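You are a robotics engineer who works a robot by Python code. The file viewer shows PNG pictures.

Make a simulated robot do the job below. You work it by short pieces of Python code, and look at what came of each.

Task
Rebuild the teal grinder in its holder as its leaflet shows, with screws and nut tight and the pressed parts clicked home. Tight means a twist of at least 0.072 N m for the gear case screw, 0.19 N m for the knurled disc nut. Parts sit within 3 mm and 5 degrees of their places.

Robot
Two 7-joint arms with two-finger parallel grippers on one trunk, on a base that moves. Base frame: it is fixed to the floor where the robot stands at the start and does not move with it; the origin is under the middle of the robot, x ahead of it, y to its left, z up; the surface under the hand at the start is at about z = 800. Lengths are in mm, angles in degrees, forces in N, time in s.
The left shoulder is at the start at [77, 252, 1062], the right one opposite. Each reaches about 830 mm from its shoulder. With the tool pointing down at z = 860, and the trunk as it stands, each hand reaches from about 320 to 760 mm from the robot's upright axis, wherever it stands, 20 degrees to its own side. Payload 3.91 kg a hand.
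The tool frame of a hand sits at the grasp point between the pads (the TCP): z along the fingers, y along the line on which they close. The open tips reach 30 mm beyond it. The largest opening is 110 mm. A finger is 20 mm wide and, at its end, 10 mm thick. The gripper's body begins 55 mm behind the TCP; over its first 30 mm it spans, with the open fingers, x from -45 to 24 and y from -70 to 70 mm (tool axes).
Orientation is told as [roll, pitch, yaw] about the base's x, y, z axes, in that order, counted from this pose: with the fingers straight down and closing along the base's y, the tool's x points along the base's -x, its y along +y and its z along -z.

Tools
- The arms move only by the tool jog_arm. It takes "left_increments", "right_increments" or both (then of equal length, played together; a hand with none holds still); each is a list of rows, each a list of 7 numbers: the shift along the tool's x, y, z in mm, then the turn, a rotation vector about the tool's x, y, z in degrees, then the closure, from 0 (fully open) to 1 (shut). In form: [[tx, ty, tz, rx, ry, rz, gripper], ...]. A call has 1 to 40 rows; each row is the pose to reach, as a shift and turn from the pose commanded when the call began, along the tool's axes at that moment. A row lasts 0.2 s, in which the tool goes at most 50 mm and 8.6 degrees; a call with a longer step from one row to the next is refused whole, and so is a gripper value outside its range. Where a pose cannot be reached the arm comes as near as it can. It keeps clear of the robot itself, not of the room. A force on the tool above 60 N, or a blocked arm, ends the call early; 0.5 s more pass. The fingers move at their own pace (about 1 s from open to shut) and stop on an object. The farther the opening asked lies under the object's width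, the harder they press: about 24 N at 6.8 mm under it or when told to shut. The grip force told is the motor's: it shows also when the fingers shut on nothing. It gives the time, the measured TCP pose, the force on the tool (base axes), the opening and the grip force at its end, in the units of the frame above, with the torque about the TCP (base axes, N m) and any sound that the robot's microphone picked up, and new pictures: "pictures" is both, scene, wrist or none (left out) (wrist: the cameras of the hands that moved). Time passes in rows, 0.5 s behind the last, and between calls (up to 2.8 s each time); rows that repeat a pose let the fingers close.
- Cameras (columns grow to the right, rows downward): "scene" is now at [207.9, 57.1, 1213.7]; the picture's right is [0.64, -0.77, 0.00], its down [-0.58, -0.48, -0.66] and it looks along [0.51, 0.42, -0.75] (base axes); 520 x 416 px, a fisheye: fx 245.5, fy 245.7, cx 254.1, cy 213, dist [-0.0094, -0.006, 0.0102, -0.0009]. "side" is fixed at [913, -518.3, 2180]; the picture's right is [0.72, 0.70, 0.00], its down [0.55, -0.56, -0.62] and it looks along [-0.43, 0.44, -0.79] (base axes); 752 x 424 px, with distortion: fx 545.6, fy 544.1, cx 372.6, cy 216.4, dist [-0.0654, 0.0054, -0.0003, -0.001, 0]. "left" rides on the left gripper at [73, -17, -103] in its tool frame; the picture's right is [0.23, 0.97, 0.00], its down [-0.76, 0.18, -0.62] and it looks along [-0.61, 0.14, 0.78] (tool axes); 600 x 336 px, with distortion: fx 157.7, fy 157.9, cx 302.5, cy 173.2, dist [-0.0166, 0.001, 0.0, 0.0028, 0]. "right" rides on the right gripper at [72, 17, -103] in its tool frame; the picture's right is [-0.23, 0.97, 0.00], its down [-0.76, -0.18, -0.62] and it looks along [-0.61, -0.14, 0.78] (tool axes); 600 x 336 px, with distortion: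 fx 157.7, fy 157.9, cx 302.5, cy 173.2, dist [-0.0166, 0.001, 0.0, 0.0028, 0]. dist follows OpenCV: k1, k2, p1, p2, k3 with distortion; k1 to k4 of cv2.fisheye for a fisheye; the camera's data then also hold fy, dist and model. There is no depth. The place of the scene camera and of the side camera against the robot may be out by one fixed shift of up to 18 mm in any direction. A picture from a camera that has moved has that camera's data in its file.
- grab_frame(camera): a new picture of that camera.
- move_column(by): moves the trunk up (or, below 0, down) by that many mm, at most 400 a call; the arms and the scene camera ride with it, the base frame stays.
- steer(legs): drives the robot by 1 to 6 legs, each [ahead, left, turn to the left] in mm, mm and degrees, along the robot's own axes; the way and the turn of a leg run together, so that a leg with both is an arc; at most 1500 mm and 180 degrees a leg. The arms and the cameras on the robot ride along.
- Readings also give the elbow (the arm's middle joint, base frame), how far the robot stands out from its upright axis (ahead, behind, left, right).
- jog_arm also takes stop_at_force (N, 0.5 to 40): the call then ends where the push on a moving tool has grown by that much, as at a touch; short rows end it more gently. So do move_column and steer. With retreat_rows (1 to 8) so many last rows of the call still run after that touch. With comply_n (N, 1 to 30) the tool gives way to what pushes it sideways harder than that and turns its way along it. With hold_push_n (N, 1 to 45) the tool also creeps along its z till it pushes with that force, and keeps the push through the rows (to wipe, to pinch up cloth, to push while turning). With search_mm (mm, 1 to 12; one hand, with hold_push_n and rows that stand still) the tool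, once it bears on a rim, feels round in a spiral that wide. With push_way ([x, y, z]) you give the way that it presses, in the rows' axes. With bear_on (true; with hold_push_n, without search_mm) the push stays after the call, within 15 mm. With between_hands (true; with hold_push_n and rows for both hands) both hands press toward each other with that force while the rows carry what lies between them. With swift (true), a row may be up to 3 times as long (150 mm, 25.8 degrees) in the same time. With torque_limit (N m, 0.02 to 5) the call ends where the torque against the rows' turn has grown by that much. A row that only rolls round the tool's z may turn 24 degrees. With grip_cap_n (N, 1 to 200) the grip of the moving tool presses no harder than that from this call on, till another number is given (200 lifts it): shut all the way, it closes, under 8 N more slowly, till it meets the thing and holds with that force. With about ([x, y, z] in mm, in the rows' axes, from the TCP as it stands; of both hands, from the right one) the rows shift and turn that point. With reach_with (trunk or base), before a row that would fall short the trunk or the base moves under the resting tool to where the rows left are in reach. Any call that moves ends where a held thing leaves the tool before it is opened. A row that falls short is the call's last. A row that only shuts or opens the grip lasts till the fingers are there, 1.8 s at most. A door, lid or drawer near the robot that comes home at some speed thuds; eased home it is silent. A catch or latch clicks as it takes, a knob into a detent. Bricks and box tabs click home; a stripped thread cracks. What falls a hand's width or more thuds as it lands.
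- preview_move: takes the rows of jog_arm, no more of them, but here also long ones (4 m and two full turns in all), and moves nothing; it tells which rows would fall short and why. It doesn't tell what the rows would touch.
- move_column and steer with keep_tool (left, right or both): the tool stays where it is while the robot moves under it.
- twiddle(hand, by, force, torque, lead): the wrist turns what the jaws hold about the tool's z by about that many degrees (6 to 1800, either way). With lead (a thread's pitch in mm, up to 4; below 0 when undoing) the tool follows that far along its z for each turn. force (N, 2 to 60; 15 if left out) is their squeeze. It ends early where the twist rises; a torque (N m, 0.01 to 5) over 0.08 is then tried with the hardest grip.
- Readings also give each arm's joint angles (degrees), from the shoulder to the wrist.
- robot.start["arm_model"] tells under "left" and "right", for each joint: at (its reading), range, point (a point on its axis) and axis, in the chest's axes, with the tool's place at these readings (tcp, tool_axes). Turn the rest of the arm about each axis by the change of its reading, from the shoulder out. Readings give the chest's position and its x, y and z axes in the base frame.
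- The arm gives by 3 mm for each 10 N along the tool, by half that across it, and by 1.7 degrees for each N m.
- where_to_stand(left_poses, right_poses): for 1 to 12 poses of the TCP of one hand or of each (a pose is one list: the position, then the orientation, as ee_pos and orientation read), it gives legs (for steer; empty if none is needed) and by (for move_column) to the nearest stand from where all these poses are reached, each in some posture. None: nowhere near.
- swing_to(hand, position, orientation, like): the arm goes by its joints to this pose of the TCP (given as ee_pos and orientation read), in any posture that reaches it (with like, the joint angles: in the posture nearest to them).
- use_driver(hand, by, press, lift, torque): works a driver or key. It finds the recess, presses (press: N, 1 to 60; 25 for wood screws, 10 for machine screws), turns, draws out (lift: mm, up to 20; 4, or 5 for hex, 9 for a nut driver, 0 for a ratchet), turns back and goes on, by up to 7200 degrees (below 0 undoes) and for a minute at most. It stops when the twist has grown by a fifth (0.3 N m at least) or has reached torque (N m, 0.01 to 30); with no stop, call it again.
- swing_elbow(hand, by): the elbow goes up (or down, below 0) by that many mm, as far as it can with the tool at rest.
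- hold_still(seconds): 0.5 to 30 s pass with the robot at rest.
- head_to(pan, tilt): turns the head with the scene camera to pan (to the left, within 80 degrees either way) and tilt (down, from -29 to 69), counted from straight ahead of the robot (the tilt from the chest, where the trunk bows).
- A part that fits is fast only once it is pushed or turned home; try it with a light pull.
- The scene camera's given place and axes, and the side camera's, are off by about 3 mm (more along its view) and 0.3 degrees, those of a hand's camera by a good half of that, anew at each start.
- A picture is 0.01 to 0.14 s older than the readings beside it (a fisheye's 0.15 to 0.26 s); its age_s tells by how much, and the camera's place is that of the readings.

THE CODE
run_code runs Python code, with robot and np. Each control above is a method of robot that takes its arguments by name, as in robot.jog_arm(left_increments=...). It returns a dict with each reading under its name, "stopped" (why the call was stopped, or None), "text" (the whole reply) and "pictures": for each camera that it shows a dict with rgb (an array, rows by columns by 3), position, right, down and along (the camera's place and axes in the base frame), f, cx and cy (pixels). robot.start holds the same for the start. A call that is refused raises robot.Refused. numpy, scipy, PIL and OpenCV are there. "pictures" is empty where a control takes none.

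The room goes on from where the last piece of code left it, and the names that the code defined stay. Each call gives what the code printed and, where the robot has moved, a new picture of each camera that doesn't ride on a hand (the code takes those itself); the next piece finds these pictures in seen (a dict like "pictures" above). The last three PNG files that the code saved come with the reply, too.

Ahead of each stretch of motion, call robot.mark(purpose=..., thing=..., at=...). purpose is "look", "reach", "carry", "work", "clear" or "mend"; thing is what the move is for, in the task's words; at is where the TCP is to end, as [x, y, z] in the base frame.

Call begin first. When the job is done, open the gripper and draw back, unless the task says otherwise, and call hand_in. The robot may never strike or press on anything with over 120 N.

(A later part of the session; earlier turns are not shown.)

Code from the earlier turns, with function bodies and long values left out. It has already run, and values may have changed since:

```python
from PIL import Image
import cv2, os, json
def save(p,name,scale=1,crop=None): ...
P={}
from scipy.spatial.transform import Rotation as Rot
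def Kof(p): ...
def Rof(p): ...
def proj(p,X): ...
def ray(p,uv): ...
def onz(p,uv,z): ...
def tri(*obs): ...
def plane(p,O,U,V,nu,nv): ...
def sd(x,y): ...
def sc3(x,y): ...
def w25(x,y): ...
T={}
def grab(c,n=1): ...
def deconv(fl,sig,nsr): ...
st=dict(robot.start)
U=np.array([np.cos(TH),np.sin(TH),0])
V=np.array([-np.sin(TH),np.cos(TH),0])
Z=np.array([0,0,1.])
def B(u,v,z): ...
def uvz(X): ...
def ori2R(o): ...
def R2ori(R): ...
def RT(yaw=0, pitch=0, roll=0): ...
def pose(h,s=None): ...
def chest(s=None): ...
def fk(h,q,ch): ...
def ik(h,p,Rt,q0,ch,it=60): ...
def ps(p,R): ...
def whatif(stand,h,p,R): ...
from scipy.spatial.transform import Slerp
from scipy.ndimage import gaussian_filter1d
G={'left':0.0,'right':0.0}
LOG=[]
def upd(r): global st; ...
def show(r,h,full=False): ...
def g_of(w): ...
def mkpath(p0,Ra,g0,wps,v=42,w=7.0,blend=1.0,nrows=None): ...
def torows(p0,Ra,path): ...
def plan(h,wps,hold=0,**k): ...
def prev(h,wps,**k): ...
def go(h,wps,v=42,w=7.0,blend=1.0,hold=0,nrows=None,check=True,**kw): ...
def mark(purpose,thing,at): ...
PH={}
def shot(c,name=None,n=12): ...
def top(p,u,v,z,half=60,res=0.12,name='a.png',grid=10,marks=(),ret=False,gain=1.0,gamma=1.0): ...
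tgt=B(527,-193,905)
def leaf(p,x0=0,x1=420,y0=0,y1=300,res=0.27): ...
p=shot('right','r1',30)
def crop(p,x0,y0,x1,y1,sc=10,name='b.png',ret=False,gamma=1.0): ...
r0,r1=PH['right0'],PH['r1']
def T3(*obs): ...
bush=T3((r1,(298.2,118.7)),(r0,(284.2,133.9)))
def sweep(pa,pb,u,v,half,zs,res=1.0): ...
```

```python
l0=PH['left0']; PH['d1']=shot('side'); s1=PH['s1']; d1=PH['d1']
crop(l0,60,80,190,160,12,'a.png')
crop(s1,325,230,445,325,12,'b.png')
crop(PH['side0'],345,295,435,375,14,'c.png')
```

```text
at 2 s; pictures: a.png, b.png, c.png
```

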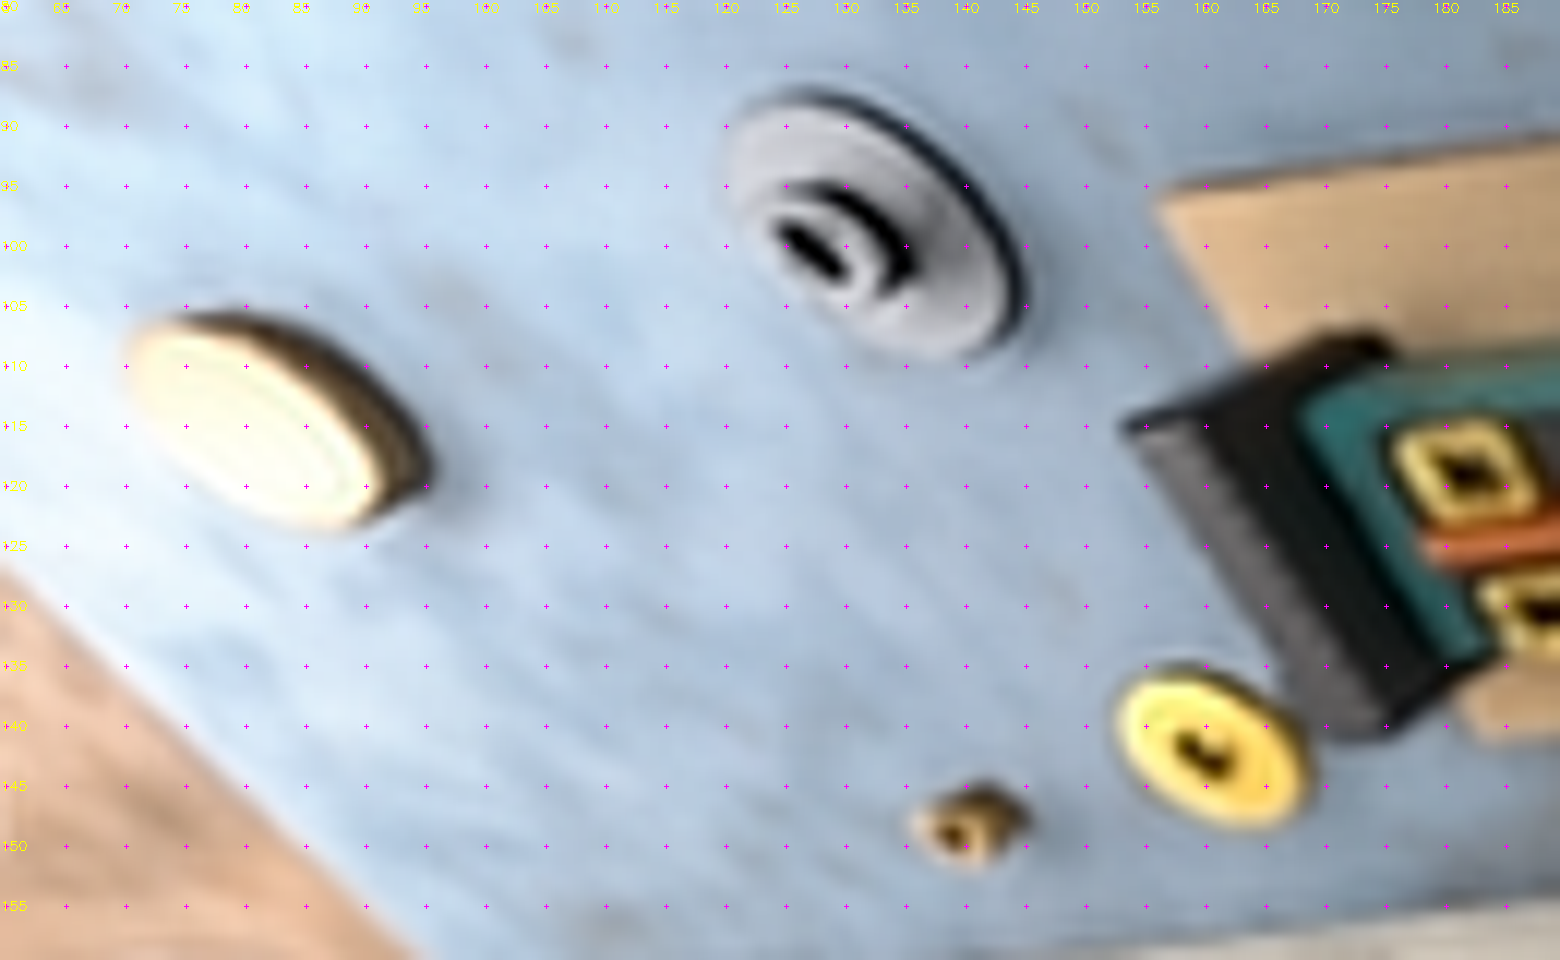

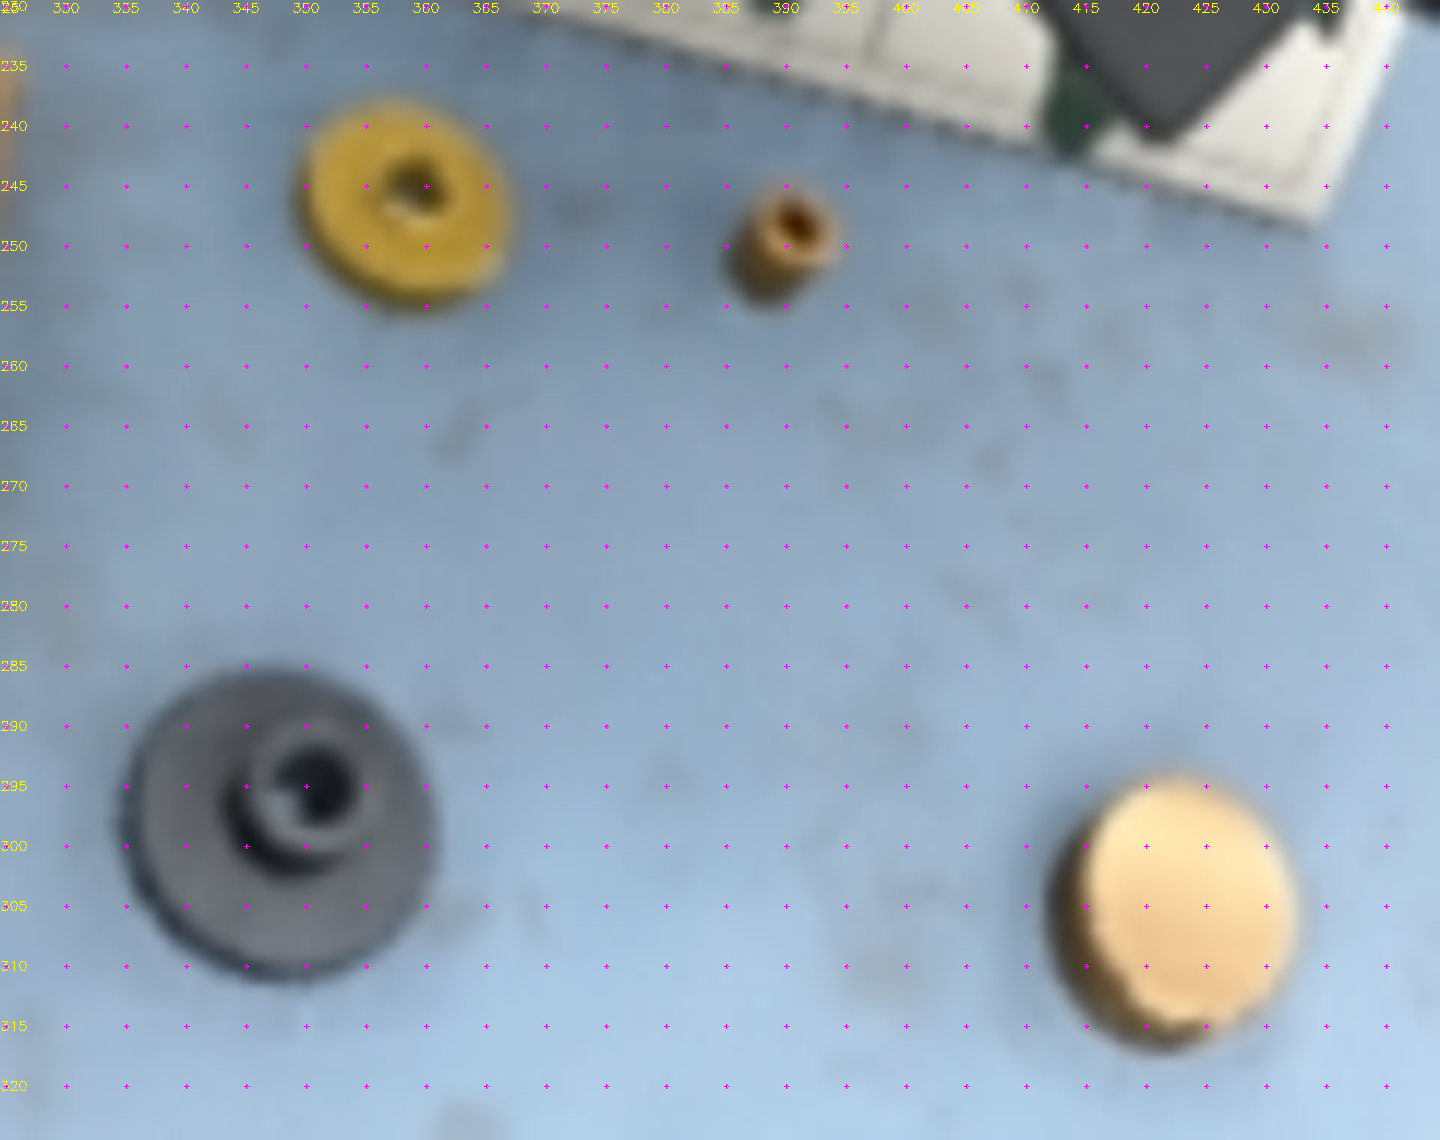

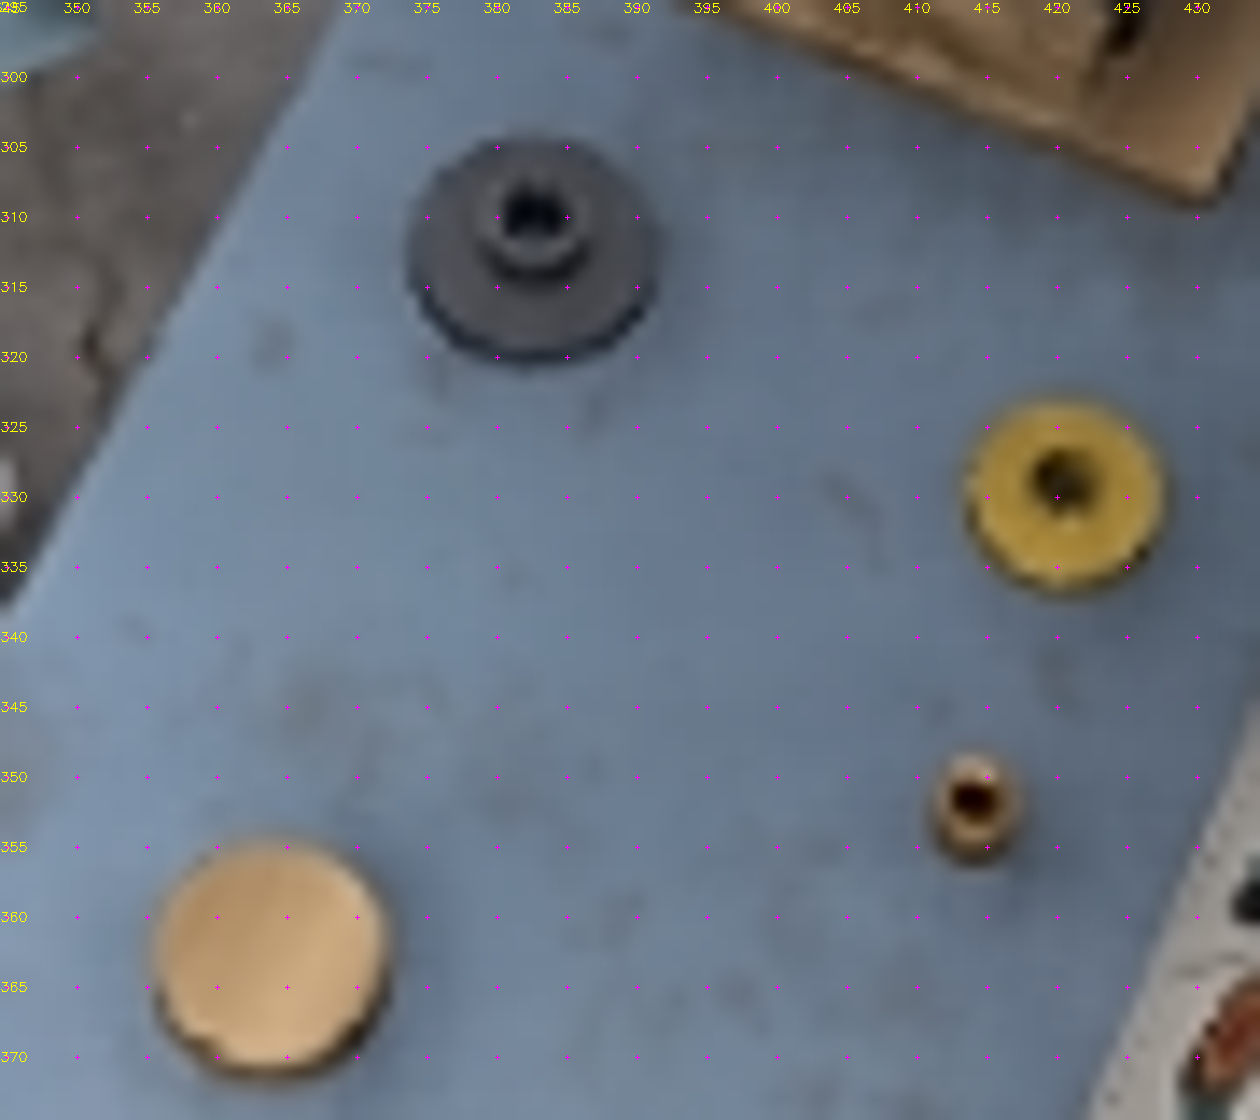

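```python
from scipy.optimize import least_squares
CAL={c:np.zeros(6) for c in ['left','right','scene','side']}
OBS=[]
def fix(p,cal=None):
    cal=(cal or CAL)[p['cam']]
    if 'pos0' not in p: p['pos0']=np.array(p['position'],float); 
    if 'R0' not in p:
        u_,s_,vt=np.linalg.svd(Rof(p)); p['R0']=u_@vt
    Rm=Rot.from_rotvec(np.radians(cal[3:])).as_matrix()@p['R0']
    p['position']=p['pos0']+p['R0'].T@cal[:3]; p['right'],p['down'],p['along']=Rm
    return p
def ob(pt,sig=0.4,**kw):
    for ph,uv in kw.items():
        OBS[:]=[o for o in OBS if not(o[0]==pt and o[1]==ph)]
        OBS.append((pt,ph,np.array(uv,float),sig))
PT={}; PRI={}
def ba(verbose=True,only=None):
    names=sorted({o[0] for o in OBS})
    for n in names:
        if n not in PT:
            oo=[(fix(PH[o[1]]),o[2]) for o in OBS if o[0]==n]
            PT[n]=tri(*oo)[0] if len(oo)>1 else onz(*oo[0],PRI[n][0][2])
    cams=list(CAL); phs=sorted({o[1] for o in OBS})
    sg={'left':[1.2]*3+[.2]*3,'right':[1.2]*3+[.2]*3,'scene':[10]*3+[.35]*3,'side':[10]*3+[.35]*3}
    ix={n:i for i,n in enumerate(names)}
    grp={ph:[o for o in OBS if o[1]==ph] for ph in phs}
    def f(x):
        cal={c:x[6*i:6*i+6] for i,c in enumerate(cams)}; X=x[24:].reshape(-1,3); res=[]
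        for ph in phs:
            p=fix(PH[ph],cal); oo=grp[ph]
            res.append(((proj(p,X[[ix[o[0]] for o in oo]])-np.array([o[2] for o in oo]))/np.array([o[3] for o in oo])[:,None]).ravel())
        res+= [cal[c]/np.array(sg[c]) for c in cams]
        for n,(m,s) in PRI.items():
            if n in ix: res.append((np.array([X[ix[n]]@U,X[ix[n]]@V,X[ix[n]][2]])-m)/np.array(s))
        return np.concatenate(res)
    x0=np.r_[np.concatenate([CAL[c] for c in cams]),np.concatenate([PT[n] for n in names])]
    s=least_squares(f,x0,loss='soft_l1',f_scale=2.0,x_scale='jac')
    for i,c in enumerate(cams): CAL[c]=s.x[6*i:6*i+6].copy()
    cov=np.linalg.pinv(s.jac.T@s.jac); sd_=np.sqrt(np.diag(cov))[24:].reshape(-1,3)
    for n in names: PT[n]=s.x[24:].reshape(-1,3)[ix[n]].copy()
    for p in PH.values(): fix(p)
    if verbose:
        for c in cams: print(c,CAL[c].round(2))
        for n in names:
            if only and n not in only: continue
            print(n,uvz(PT[n]),'sd',sd_[ix[n]].round(1),' '.join(f"{o[1]}{(proj(PH[o[1]],PT[n])[0]-o[2]).round(1)}" for o in OBS if o[0]==n))
_shot=shot
def shot(c,name=None,n=12): return fix(_shot(c,name,n))
ob('bush',r1=(298.2,118.7),right0=(284.2,133.9),left0=(138.9,149.0),s1=(390.8,248.3),side0=(414,351.6))
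ob('flange',r1=(353.8,84.0),right0=(306.9,113.4),left0=(159.9,142.3),s1=(359.0,245.5),side0=(420.5,329))
ob('gear',right0=(276.6,59.9),left0=(127.3,100.5),s1=(350.3,294.8),side0=(382.6,309.7))
ob('puck',left0=(80.7,115.2),s1=(423.7,304.4),side0=(363.8,362.4),right0=w25(567,285))
ob('stain1',0.8,r1=(327,102),right0=(296.5,125.5),s1=(372.5,247.2),side0=(420,343))
ob('stain2',0.8,r1=(323.5,63.5),right0=(291.5,102),s1=(362.8,265.3),side0=(405.3,330.5))
ob('hole_a',0.6,scene0=sc3(472,621),side0=sd(459,381),left0=(230+500/8-.5,30+549/8-.5))
ob('hole_b',0.6,scene0=sc3(520,559),side0=sd(534,408),left0=(230+528/8-.5,30+780/8-.5))
ob('hole_c',0.6,scene0=sc3(598,577),side0=sd(506,468),left0=(230+316/8-.5,30+802/8-.5))
ob('hole_d',0.6,scene0=sc3(549,649),left0=(230+263/8-.5,30+575/8-.5))
ob('nut',0.6,scene0=sc3(351,595),side0=sd(546,283),left0=(230+1107/8-.5,30+511/8-.5))
ob('slider',0.7,scene0=sc3(458,589),side0=sd(551,377),left0=(230+773/8-.5,30+675/8-.5))
ob('bearing',0.6,side0=sd(492,243),left0=(230+1234/8-.5,30+269/8-.5))
ob('washer',0.6,side0=sd(901,277),left0=(230+1345/8-.5,30+1177/8-.5))
ob('disc',0.8,scene0=sc3(625,410),side0=sd(897,505),right0=w25(1383,243))
ob('gasket',0.8,scene0=sc3(781,437),side0=sd(850,678))
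ob('orange_top',0.7,scene0=sc3(499,322),side0=sd(708,285),left0=(230+785/8-.5,30+1342/8-.5))
ob('blue_top',0.7,scene0=(95+326/8-.5,80+122/8-.5),side0=sd(745,181))
ob('leafBL',0.8,scene0=sc3(790,606),side0=sd(535,658),right0=w25(1039,183))
ob('leafTL',0.8,scene0=sc3(864,201),side0=sd(820,518),right0=w25(1388,559))
ob('leafBR',0.8,scene0=sc3(1305,745),side0=sd(326,1168),right0=w25(647,415),left0=w25(291,408))
ba()
```

```text
left [ 0.37  0.54 -0.62  0.14 -0.07  0.03]
right [ 0.08 -0.    0.08  0.19  0.13  0.03]
scene [ 5.76  8.31 11.54  0.17  0.03  0.07]
side [-0.75  3.77  3.73  0.2   0.04  0.19]
bearing [403.5 464.3 811.7] sd [1.9 3.6 6.3] side0[ 0.2 -0. ] left0[-0.1 -0.1]
blue_top [ 595.5  409.1 1024.2] sd [2.1 3.7 2.8] scene0[0.2 0.1] side0[-0.  -0.2]
bush [ 538.4 -198.3  814.2] sd [1.5 1.2 1.9] r1[0.1 0.1] right0[-0.1 -0.2] left0[-0.   0.1] s1[0.  0.3] side0[0. 0.]
disc [783.4 348.8 803.8] sd [2.4 4.2 3.7] scene0[-0.5 -0. ] side0[-0.1 -0.5] right0[-0.3  0.3]
flange [ 527.9 -127.3  808.6] sd [1.3 1.2 1.7] r1[-0.1 -0.1] right0[-0.  0.] left0[-0.   0.2] s1[-0.2 -0.1] side0[-0.1  0. ]
gasket [791.3 178.3 801. ] sd [2.7 3.3 3.9] scene0[0. 0.] side0[ 0. -0.]
gear [ 411.7 -122.6  818.4] sd [1.3 1.3 1.9] right0[-0.  -0.2] left0[ 0.1 -0.2] s1[ 0.1 -0.2] side0[0.1 0.1]
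hole_a [440.7 269.9 860.8] sd [1.5 1.7 2.6] scene0[ 0.  -0.1] side0[-0.1  0.1] left0[ 0.  -0.1]
hole_b [502.1 269.7 862. ] sd [1.6 1.8 2.5] scene0[ 0.3 -0. ] side0[-0.1 -0.2] left0[ 0.2 -0. ]
hole_c [503.4 206.8 861.9] sd [1.6 1.7 2.4] scene0[-0.2  0.5] side0[ 0.3 -0.3] left0[-0.2  0.5]
hole_d [440.7 207.4 858.7] sd [1.6 1.6 2.6] scene0[ 0.1 -0.1] left0[ 0.1 -0.2]
leafBL [574.3  94.6 806.2] sd [1.9 2.4 3.6] scene0[-0.2  0.1] side0[ 0.2 -0.7] right0[-0.4  0.2]
leafBR [ 582.4 -323.5  806.1] sd [2.2 1.9 2.6] scene0[-0.4  0.3] side0[-0.5 -0.1] right0[0.  0.5] left0[0.1 0.5]
leafTL [ 724.8   99.  1064.9] sd [2.2 2.3 1.6] scene0[-0.5 -0.2] side0[-0.2  0.2] right0[-0.1  0.1]
nut [459.6 441.3 809.6] sd [1.7 2.9 3.8] scene0[-0.  -0.2] side0[-0.   0.3] left0[ 0.1 -0.1]
orange_top [598.2 325.6 994.2] sd [2.  2.1 2.1] scene0[-0.   0.1] side0[ 0.  -0.1] left0[-0.   0.1]
puck [ 430.3 -281.5  812.2] sd [1.5 1.6 2.1] left0[-0.  -0.1] s1[-0.   0.2] side0[-0.1 -0.2] right0[0.1 0.4]
slider [496.9 344.8 811.9] sd [1.8 2.5 3.4] scene0[-0.2 -0. ] side0[-0.2  0.2] left0[0.  0.1]
stain1 [ 540.8 -160.9  799.1] sd [2.  1.5 3. ] r1[-0.8  0.6] right0[ 1.2 -1.3] s1[-0.1 -0.1] side0[-0.2 -0.4]
stain2 [ 497.  -149.8  794. ] sd [2.6 1.5 4.6] r1[ 0.6 -4.5] right0[-0.1  3.1] s1[ 2.2 -0.8] side0[1.3 3.3]
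washer [729.2 581.2 806.3] sd [2.5 4.3 4.4] side0[-0.2  0.3] left0[0.2 0.2]
at 2 s; pictures: none, as the robot has not moved
```

```python
OBS[:]=[o for o in OBS if o[0] not in('stain2',)]
ba(False)
crop(l0,252,55,308,140,16,'a.png')
crop(s1,145,178,212,240,20,'b.png')
crop(d1,432,196,475,240,26,'c.png')
```

```text
at 2 s; pictures: a.png, b.png, c.png
```

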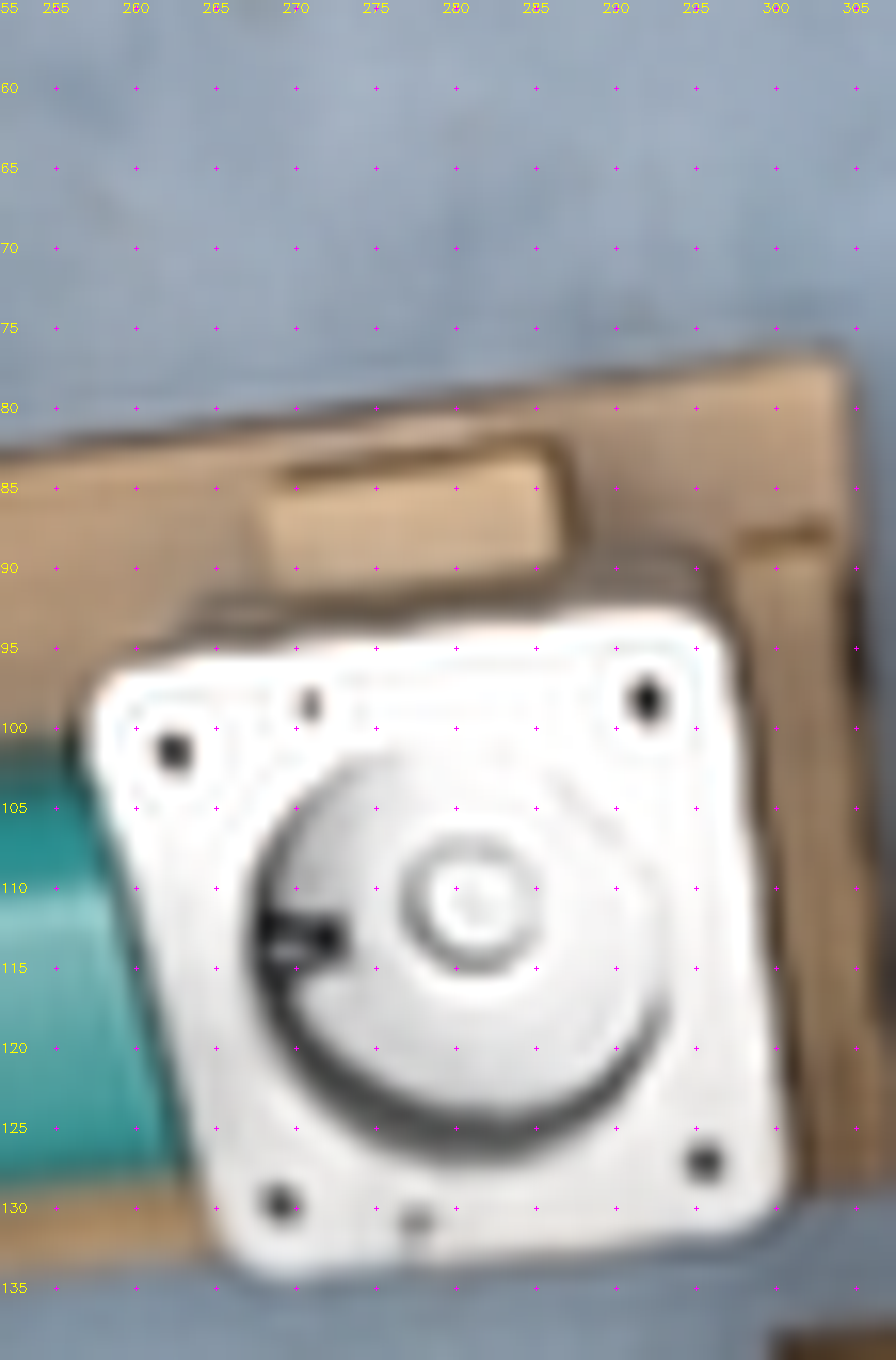

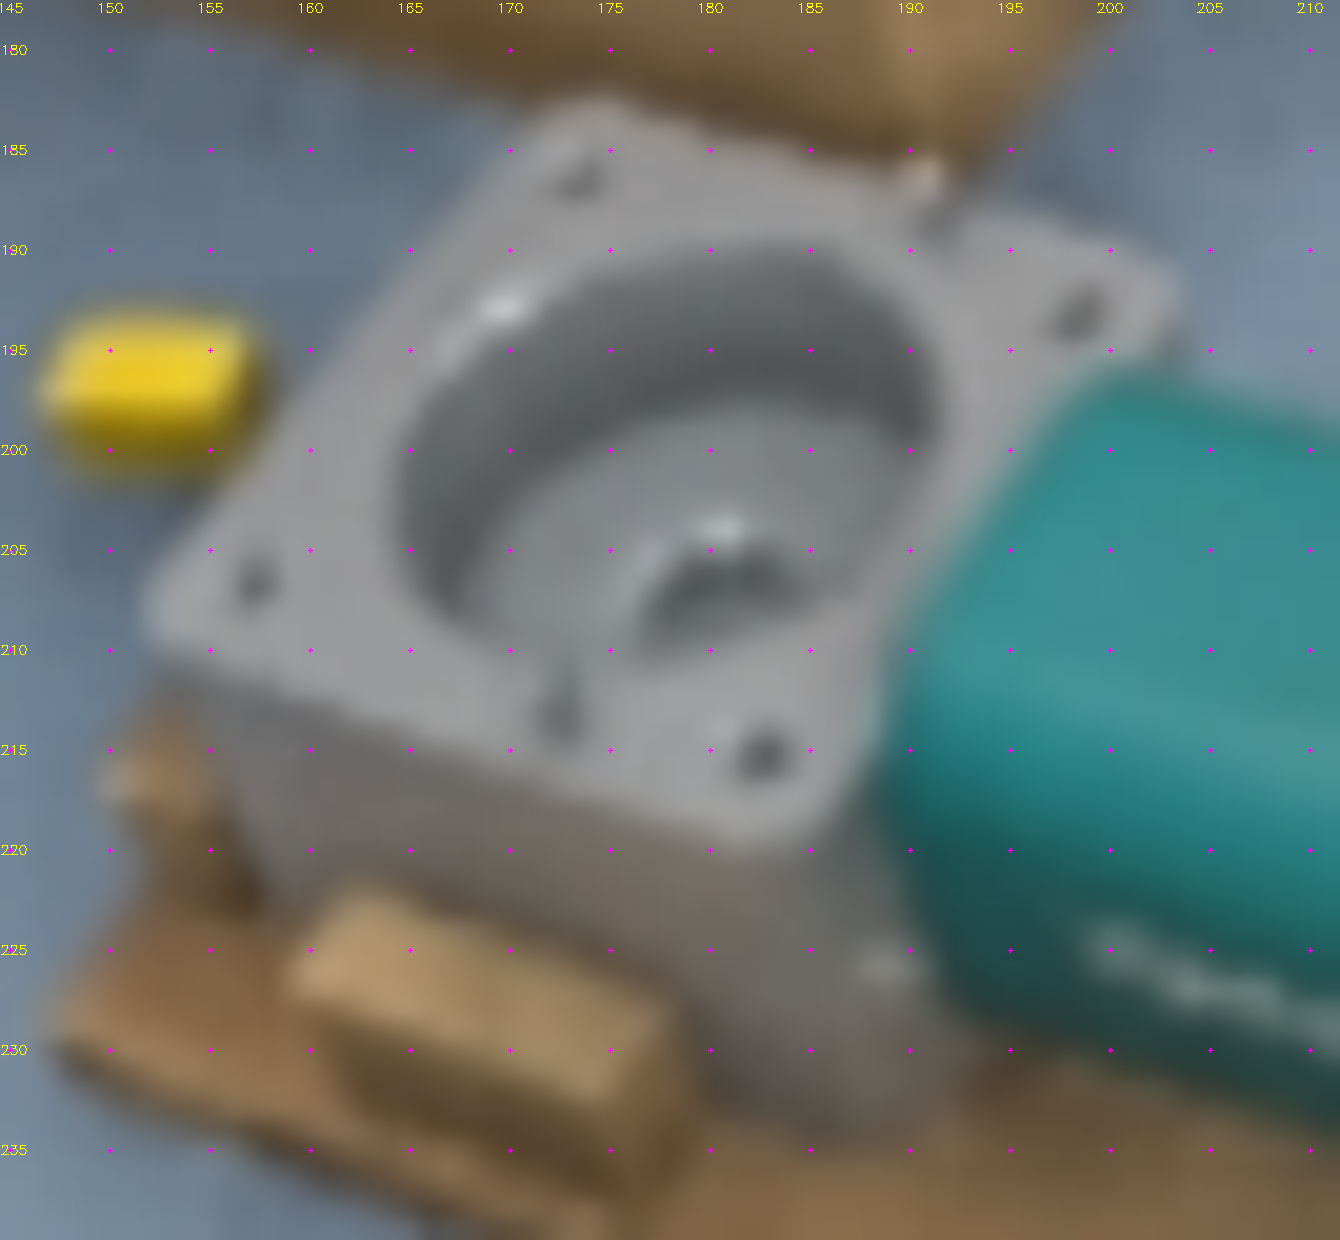

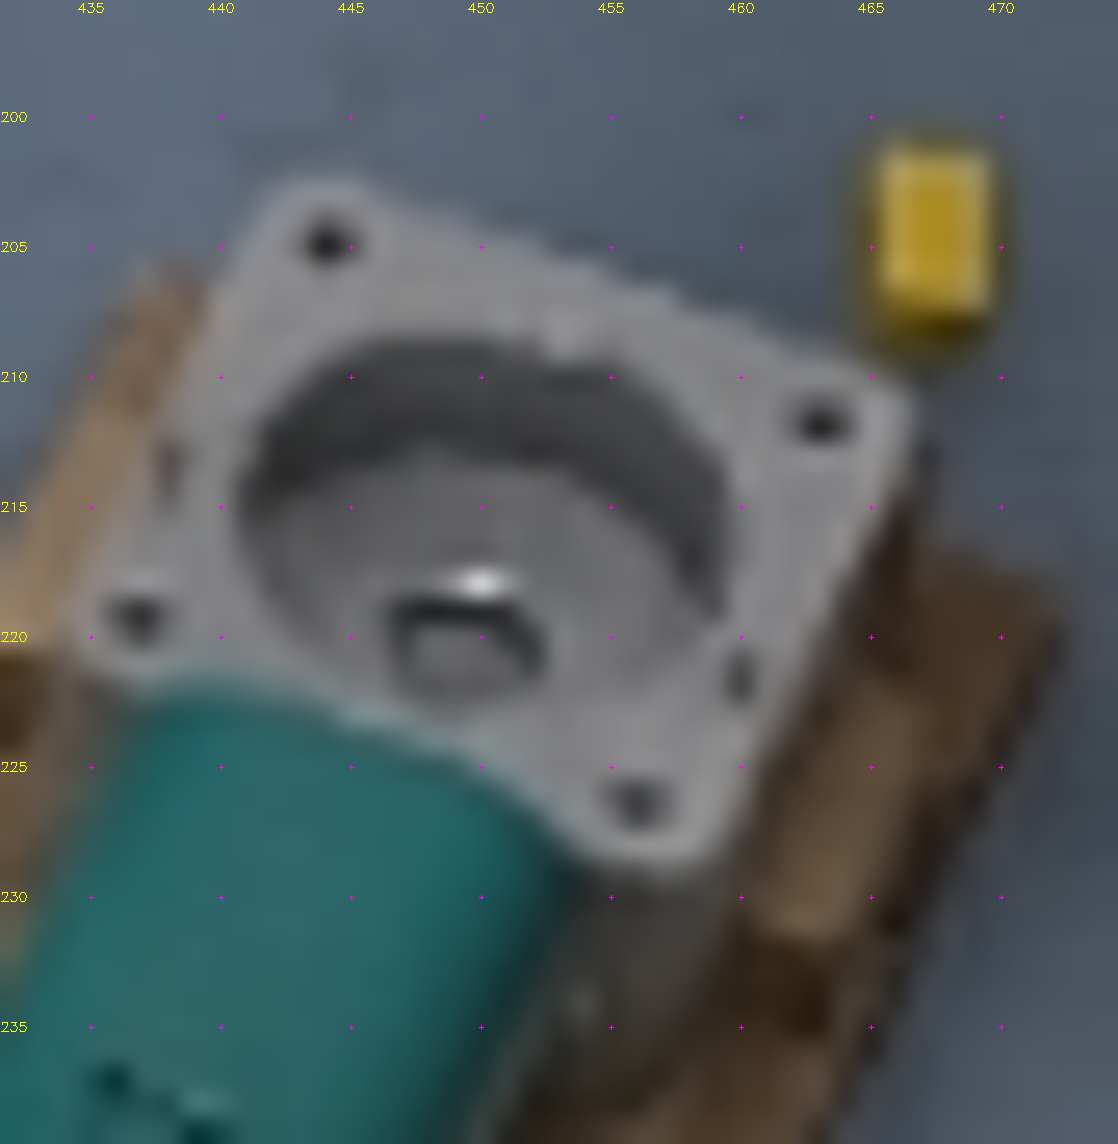

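```python
ob('hole_a',0.3,s1=(157.3,206.7),d1=(444.1,204.9),left0=(291.9,98.2))
ob('hole_b',0.3,s1=(173.3,186.6),d1=(463.0,211.8),left0=(295.5,127.1))
ob('hole_c',0.3,s1=(198.5,193.3),d1=(456.0,226.4),left0=(269.0,129.7))
ob('hole_d',0.3,s1=(182.6,215.3),d1=(436.8,219.2),left0=(262.3,101.4))
OBS[:]=[o for o in OBS if not(o[0].startswith('hole') and o[1] in('scene0','side0'))]
ob('stain1',1.0,r1=(327,102),right0=(296.5,125.5),s1=(372.5,247.2),side0=(420,343)); PRI['stain1']=(np.array([0,0,800.]),[1e4,1e4,1.0])
ba(only=['hole_a','hole_b','hole_c','hole_d','bush','gear','flange'])
C=np.mean([PT['hole_'+k] for k in 'abcd'],0); print(uvz(C)); cu,cv_,cz=uvz(C)
def circ(c,r,n=72):
    a=np.linspace(0,2*np.pi,n+1); return np.array(c)+r*(np.cos(a)[:,None]*U+np.sin(a)[:,None]*V)
def over(p,curves,sc=14,name='a.png',ret=False,pad=8,box=None,gamma=1.0):
    al=np.vstack([proj(p,c) for c in curves])
    x0,y0=np.floor(al.min(0)-pad).astype(int);x1,y1=np.ceil(al.max(0)+pad).astype(int)
    if box: x0,y0,x1,y1=box
    if sc is None: sc=max(2,int(760/max(x1-x0,y1-y0)))
    im=crop(p,int(x0),int(y0),int(x1),int(y1),sc,ret=True,gamma=gamma)
    cols=[(0,255,0),(255,0,0),(0,255,255),(255,128,0),(80,80,255),(255,255,0)]
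    for i,c in enumerate(curves):
        q=((proj(p,c)-[x0,y0]+.5)*sc*16).astype(np.int32); cv2.polylines(im,[q],False,cols[i%6],1,cv2.LINE_AA,4)
    if ret: return im
    Image.fromarray(im).save(name)
def hcat(ims,name='a.png'):
    H=max(i.shape[0] for i in ims); Image.fromarray(np.hstack([np.pad(i,((0,H-i.shape[0]),(0,4),(0,0))) for i in ims])).save(name)
cur=[circ(C,28),circ(C-20*Z,28),circ(C-20*Z,8.3),circ(C-28*Z,8.3)]
hcat([over(q,cur,None,ret=True,pad=3) for q in (l0,s1,d1)],'a.png')
b=PT['bush']; cur=[circ(b,8),circ([b[0],b[1],800],8)]
hcat([over(q,cur,None,ret=True,pad=3) for q in (r1,s1,l0)],'b.png')
```

```text
left [ 0.19  0.3  -0.63  0.11 -0.06  0.03]
right [0.06 0.03 0.23 0.11 0.16 0.01]
scene [ 4.88  6.77 10.99  0.31  0.   -0.05]
side [-1.07  3.96  5.69  0.19  0.03  0.12]
bush [ 537.9 -198.1  814.4] sd [1.5 1.2 1.7] r1[0.2 0. ] right0[-0.1 -0.1] left0[-0.1  0.1] s1[0.1 0.2] side0[0.1 0.1]
flange [ 527.5 -127.3  808.8] sd [1.3 1.2 1.6] r1[ 0.  -0.2] right0[-0.1  0.1] left0[-0.   0.3] s1[-0.  -0.1] side0[-0.   0.1]
gear [ 411.3 -122.2  818.7] sd [1.3 1.3 1.7] right0[-0.  -0.2] left0[ 0.1 -0.2] s1[ 0.3 -0.2] side0[0.1 0.1]
hole_a [440.5 269.3 861.2] sd [1.3 1.4 2. ] s1[-0.2  0. ] d1[0.1 0.1] left0[-0.1  0. ]
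hole_b [502.  269.4 860.7] sd [1.3 1.4 1.9] s1[ 0.2 -0.1] d1[-0.1 -0.1] left0[ 0.1 -0.2]
hole_c [502.1 207.1 860.7] sd [1.3 1.3 1.7] s1[ 0. -0.] d1[ 0.1 -0. ] left0[-0. -0.]
hole_d [440.1 207.4 861.1] sd [1.2 1.3 1.8] s1[-0.1  0. ] d1[0.1 0.1] left0[-0.1  0. ]
[471.2 238.3 860.9]
at 2 s; pictures: none, as the robot has not moved
```

View /workdir/runs/start0/a.png

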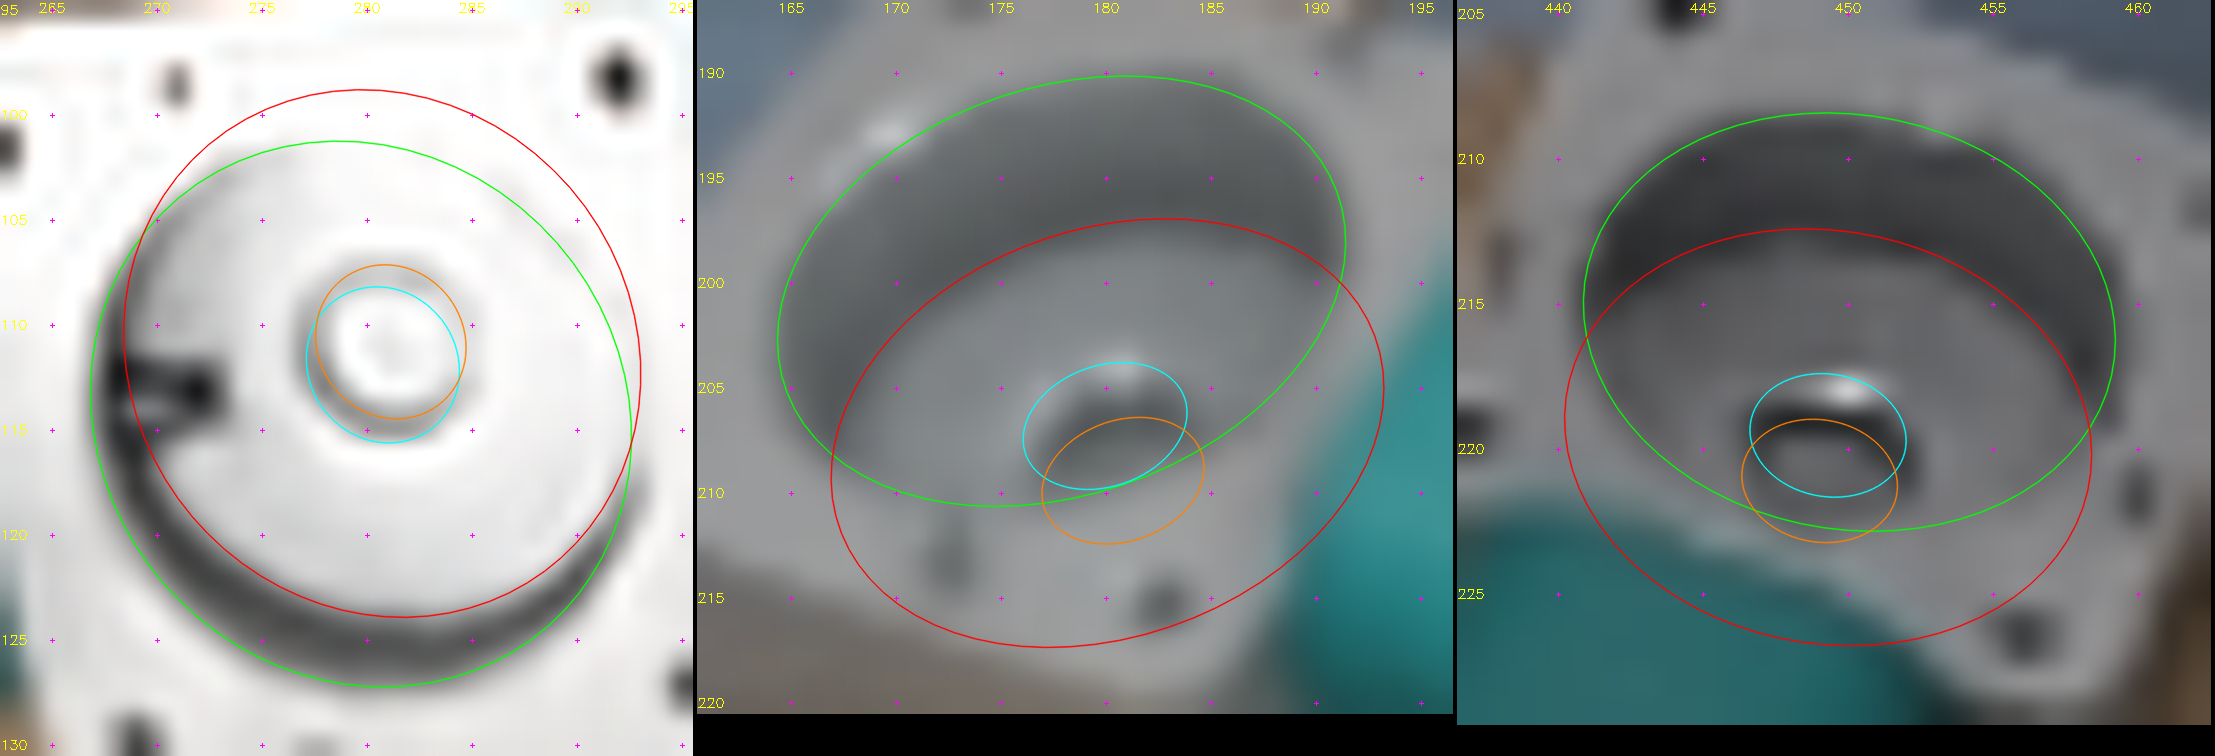

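View /workdir/runs/start0/b.png

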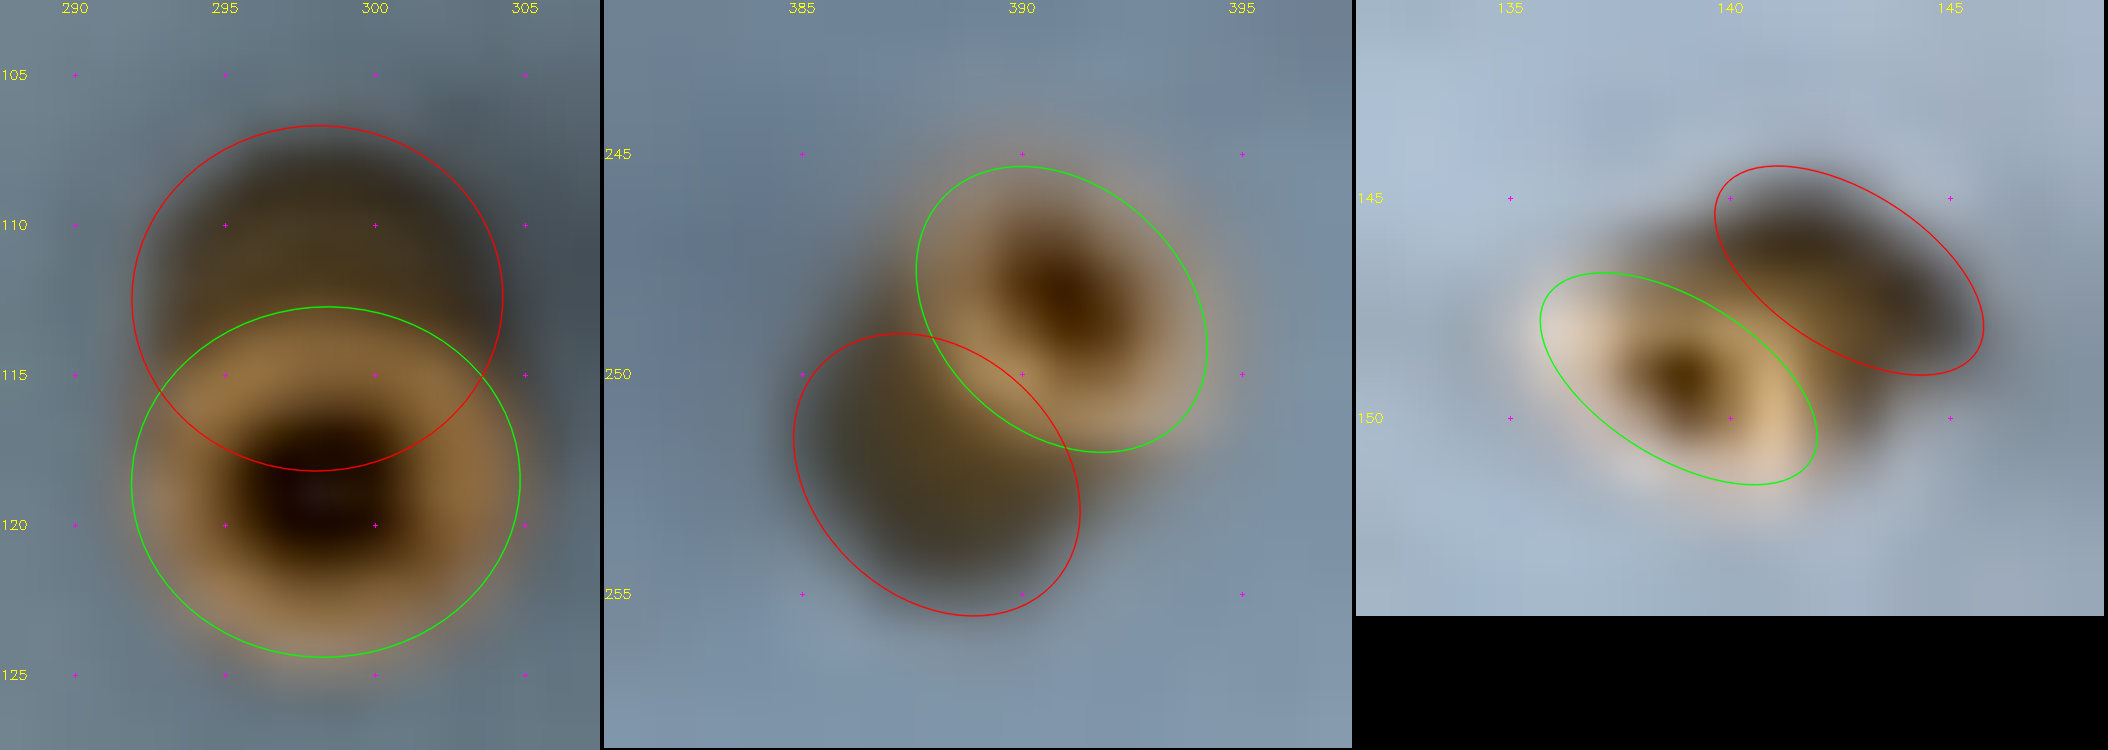

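```python
def tl(p,X): t,Rr=p['tool']; return t+np.atleast_2d(np.array(X,float))@Rr.T
def fing(p,w):
    o=[]
    for s in(1,-1):
        o.append(tl(p,[[10,s*w/2,0],[10,s*w/2,30],[-10,s*w/2,30],[-10,s*w/2,0]]))
        o.append(tl(p,[[10,s*w/2,30],[10,s*(w/2+10),30],[10,s*(w/2+10),0]]))
    return o
hcat([over(r1,fing(r1,44),12,ret=True,box=(245,120,360,200))],'a.png')
hcat([over(r0,fing(r0,110),8,ret=True,box=(190,115,440,220))],'b.png')
hcat([over(l0,fing(l0,110),8,ret=True,box=(170,115,420,220))],'c.png')
```

```text
at 2 s; pictures: a.png
```

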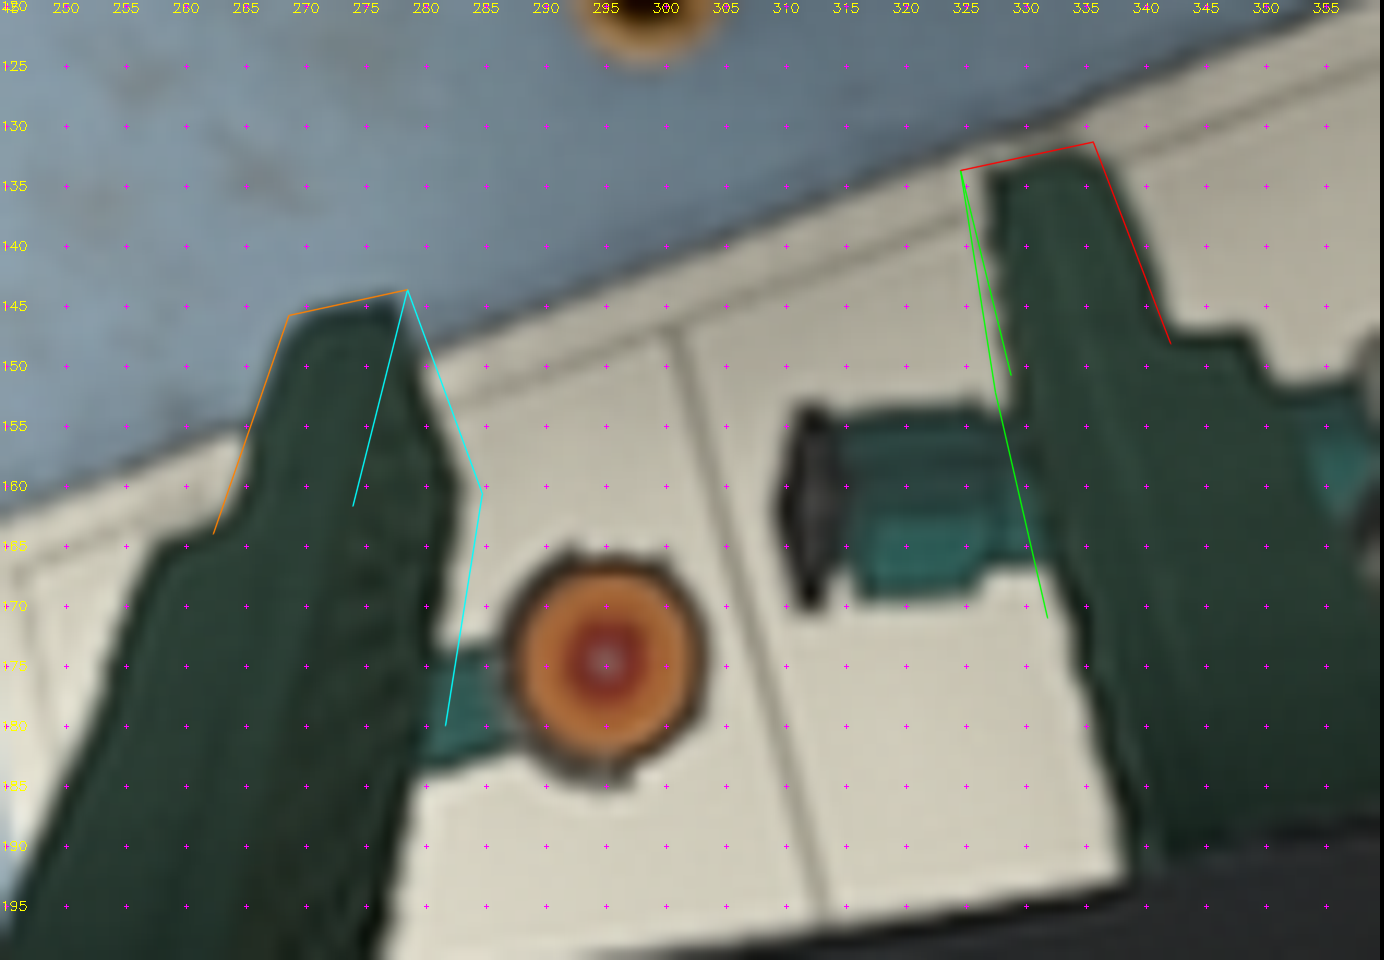

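```python
def hcat(ims,name='a.png'):
    H=max(i.shape[0] for i in ims); im=Image.fromarray(np.hstack([np.pad(i,((0,H-i.shape[0]),(0,4),(0,0))) for i in ims]))
    if max(im.size)>1900: k=1900/max(im.size); im=im.resize((int(im.width*k),int(im.height*k)),Image.LANCZOS)
    im.save(name)
b=PT['bush']; tgt=np.array([b[0],b[1],838.3])
mark('reach','bronze bush',tgt)
r=go('right',[(tgt+22*Z,RT(0),g_of(32)),(tgt,RT(0),g_of(30))],v=28)
p=shot('right','r2')
over(p,[circ(b,8),circ([b[0],b[1],800],8)]+fing(p,st['right_gripper_width']),14,box=(260,120,345,190))
save(np.rot90(p['rgb'],2),'b.png',2.6)
```

```text
t=3.9 stopped=None right: uvz=[ 536.8 -197.6  839. ] rpy(bench)=[ 0.2 -0.2 -0.1] F=[0.6 0.2 0.4] T=[0.02, 0.0, 0.0] w=30.7 gf=0.0 q=[119.4, 9.1, -91.1, 72.9, -92.3, 87.5, -135.1] elbow=[ 294.4 -391.7 1041.1]
   | right joints allow a turn about the tool's z of: [310.0, -30.0]
    err [-1.1  0.5  0.7] [ 0.25 -0.12 -0.1 ] 6 rows
at 4 s; pictures: scene, side, a.png, b.png
```

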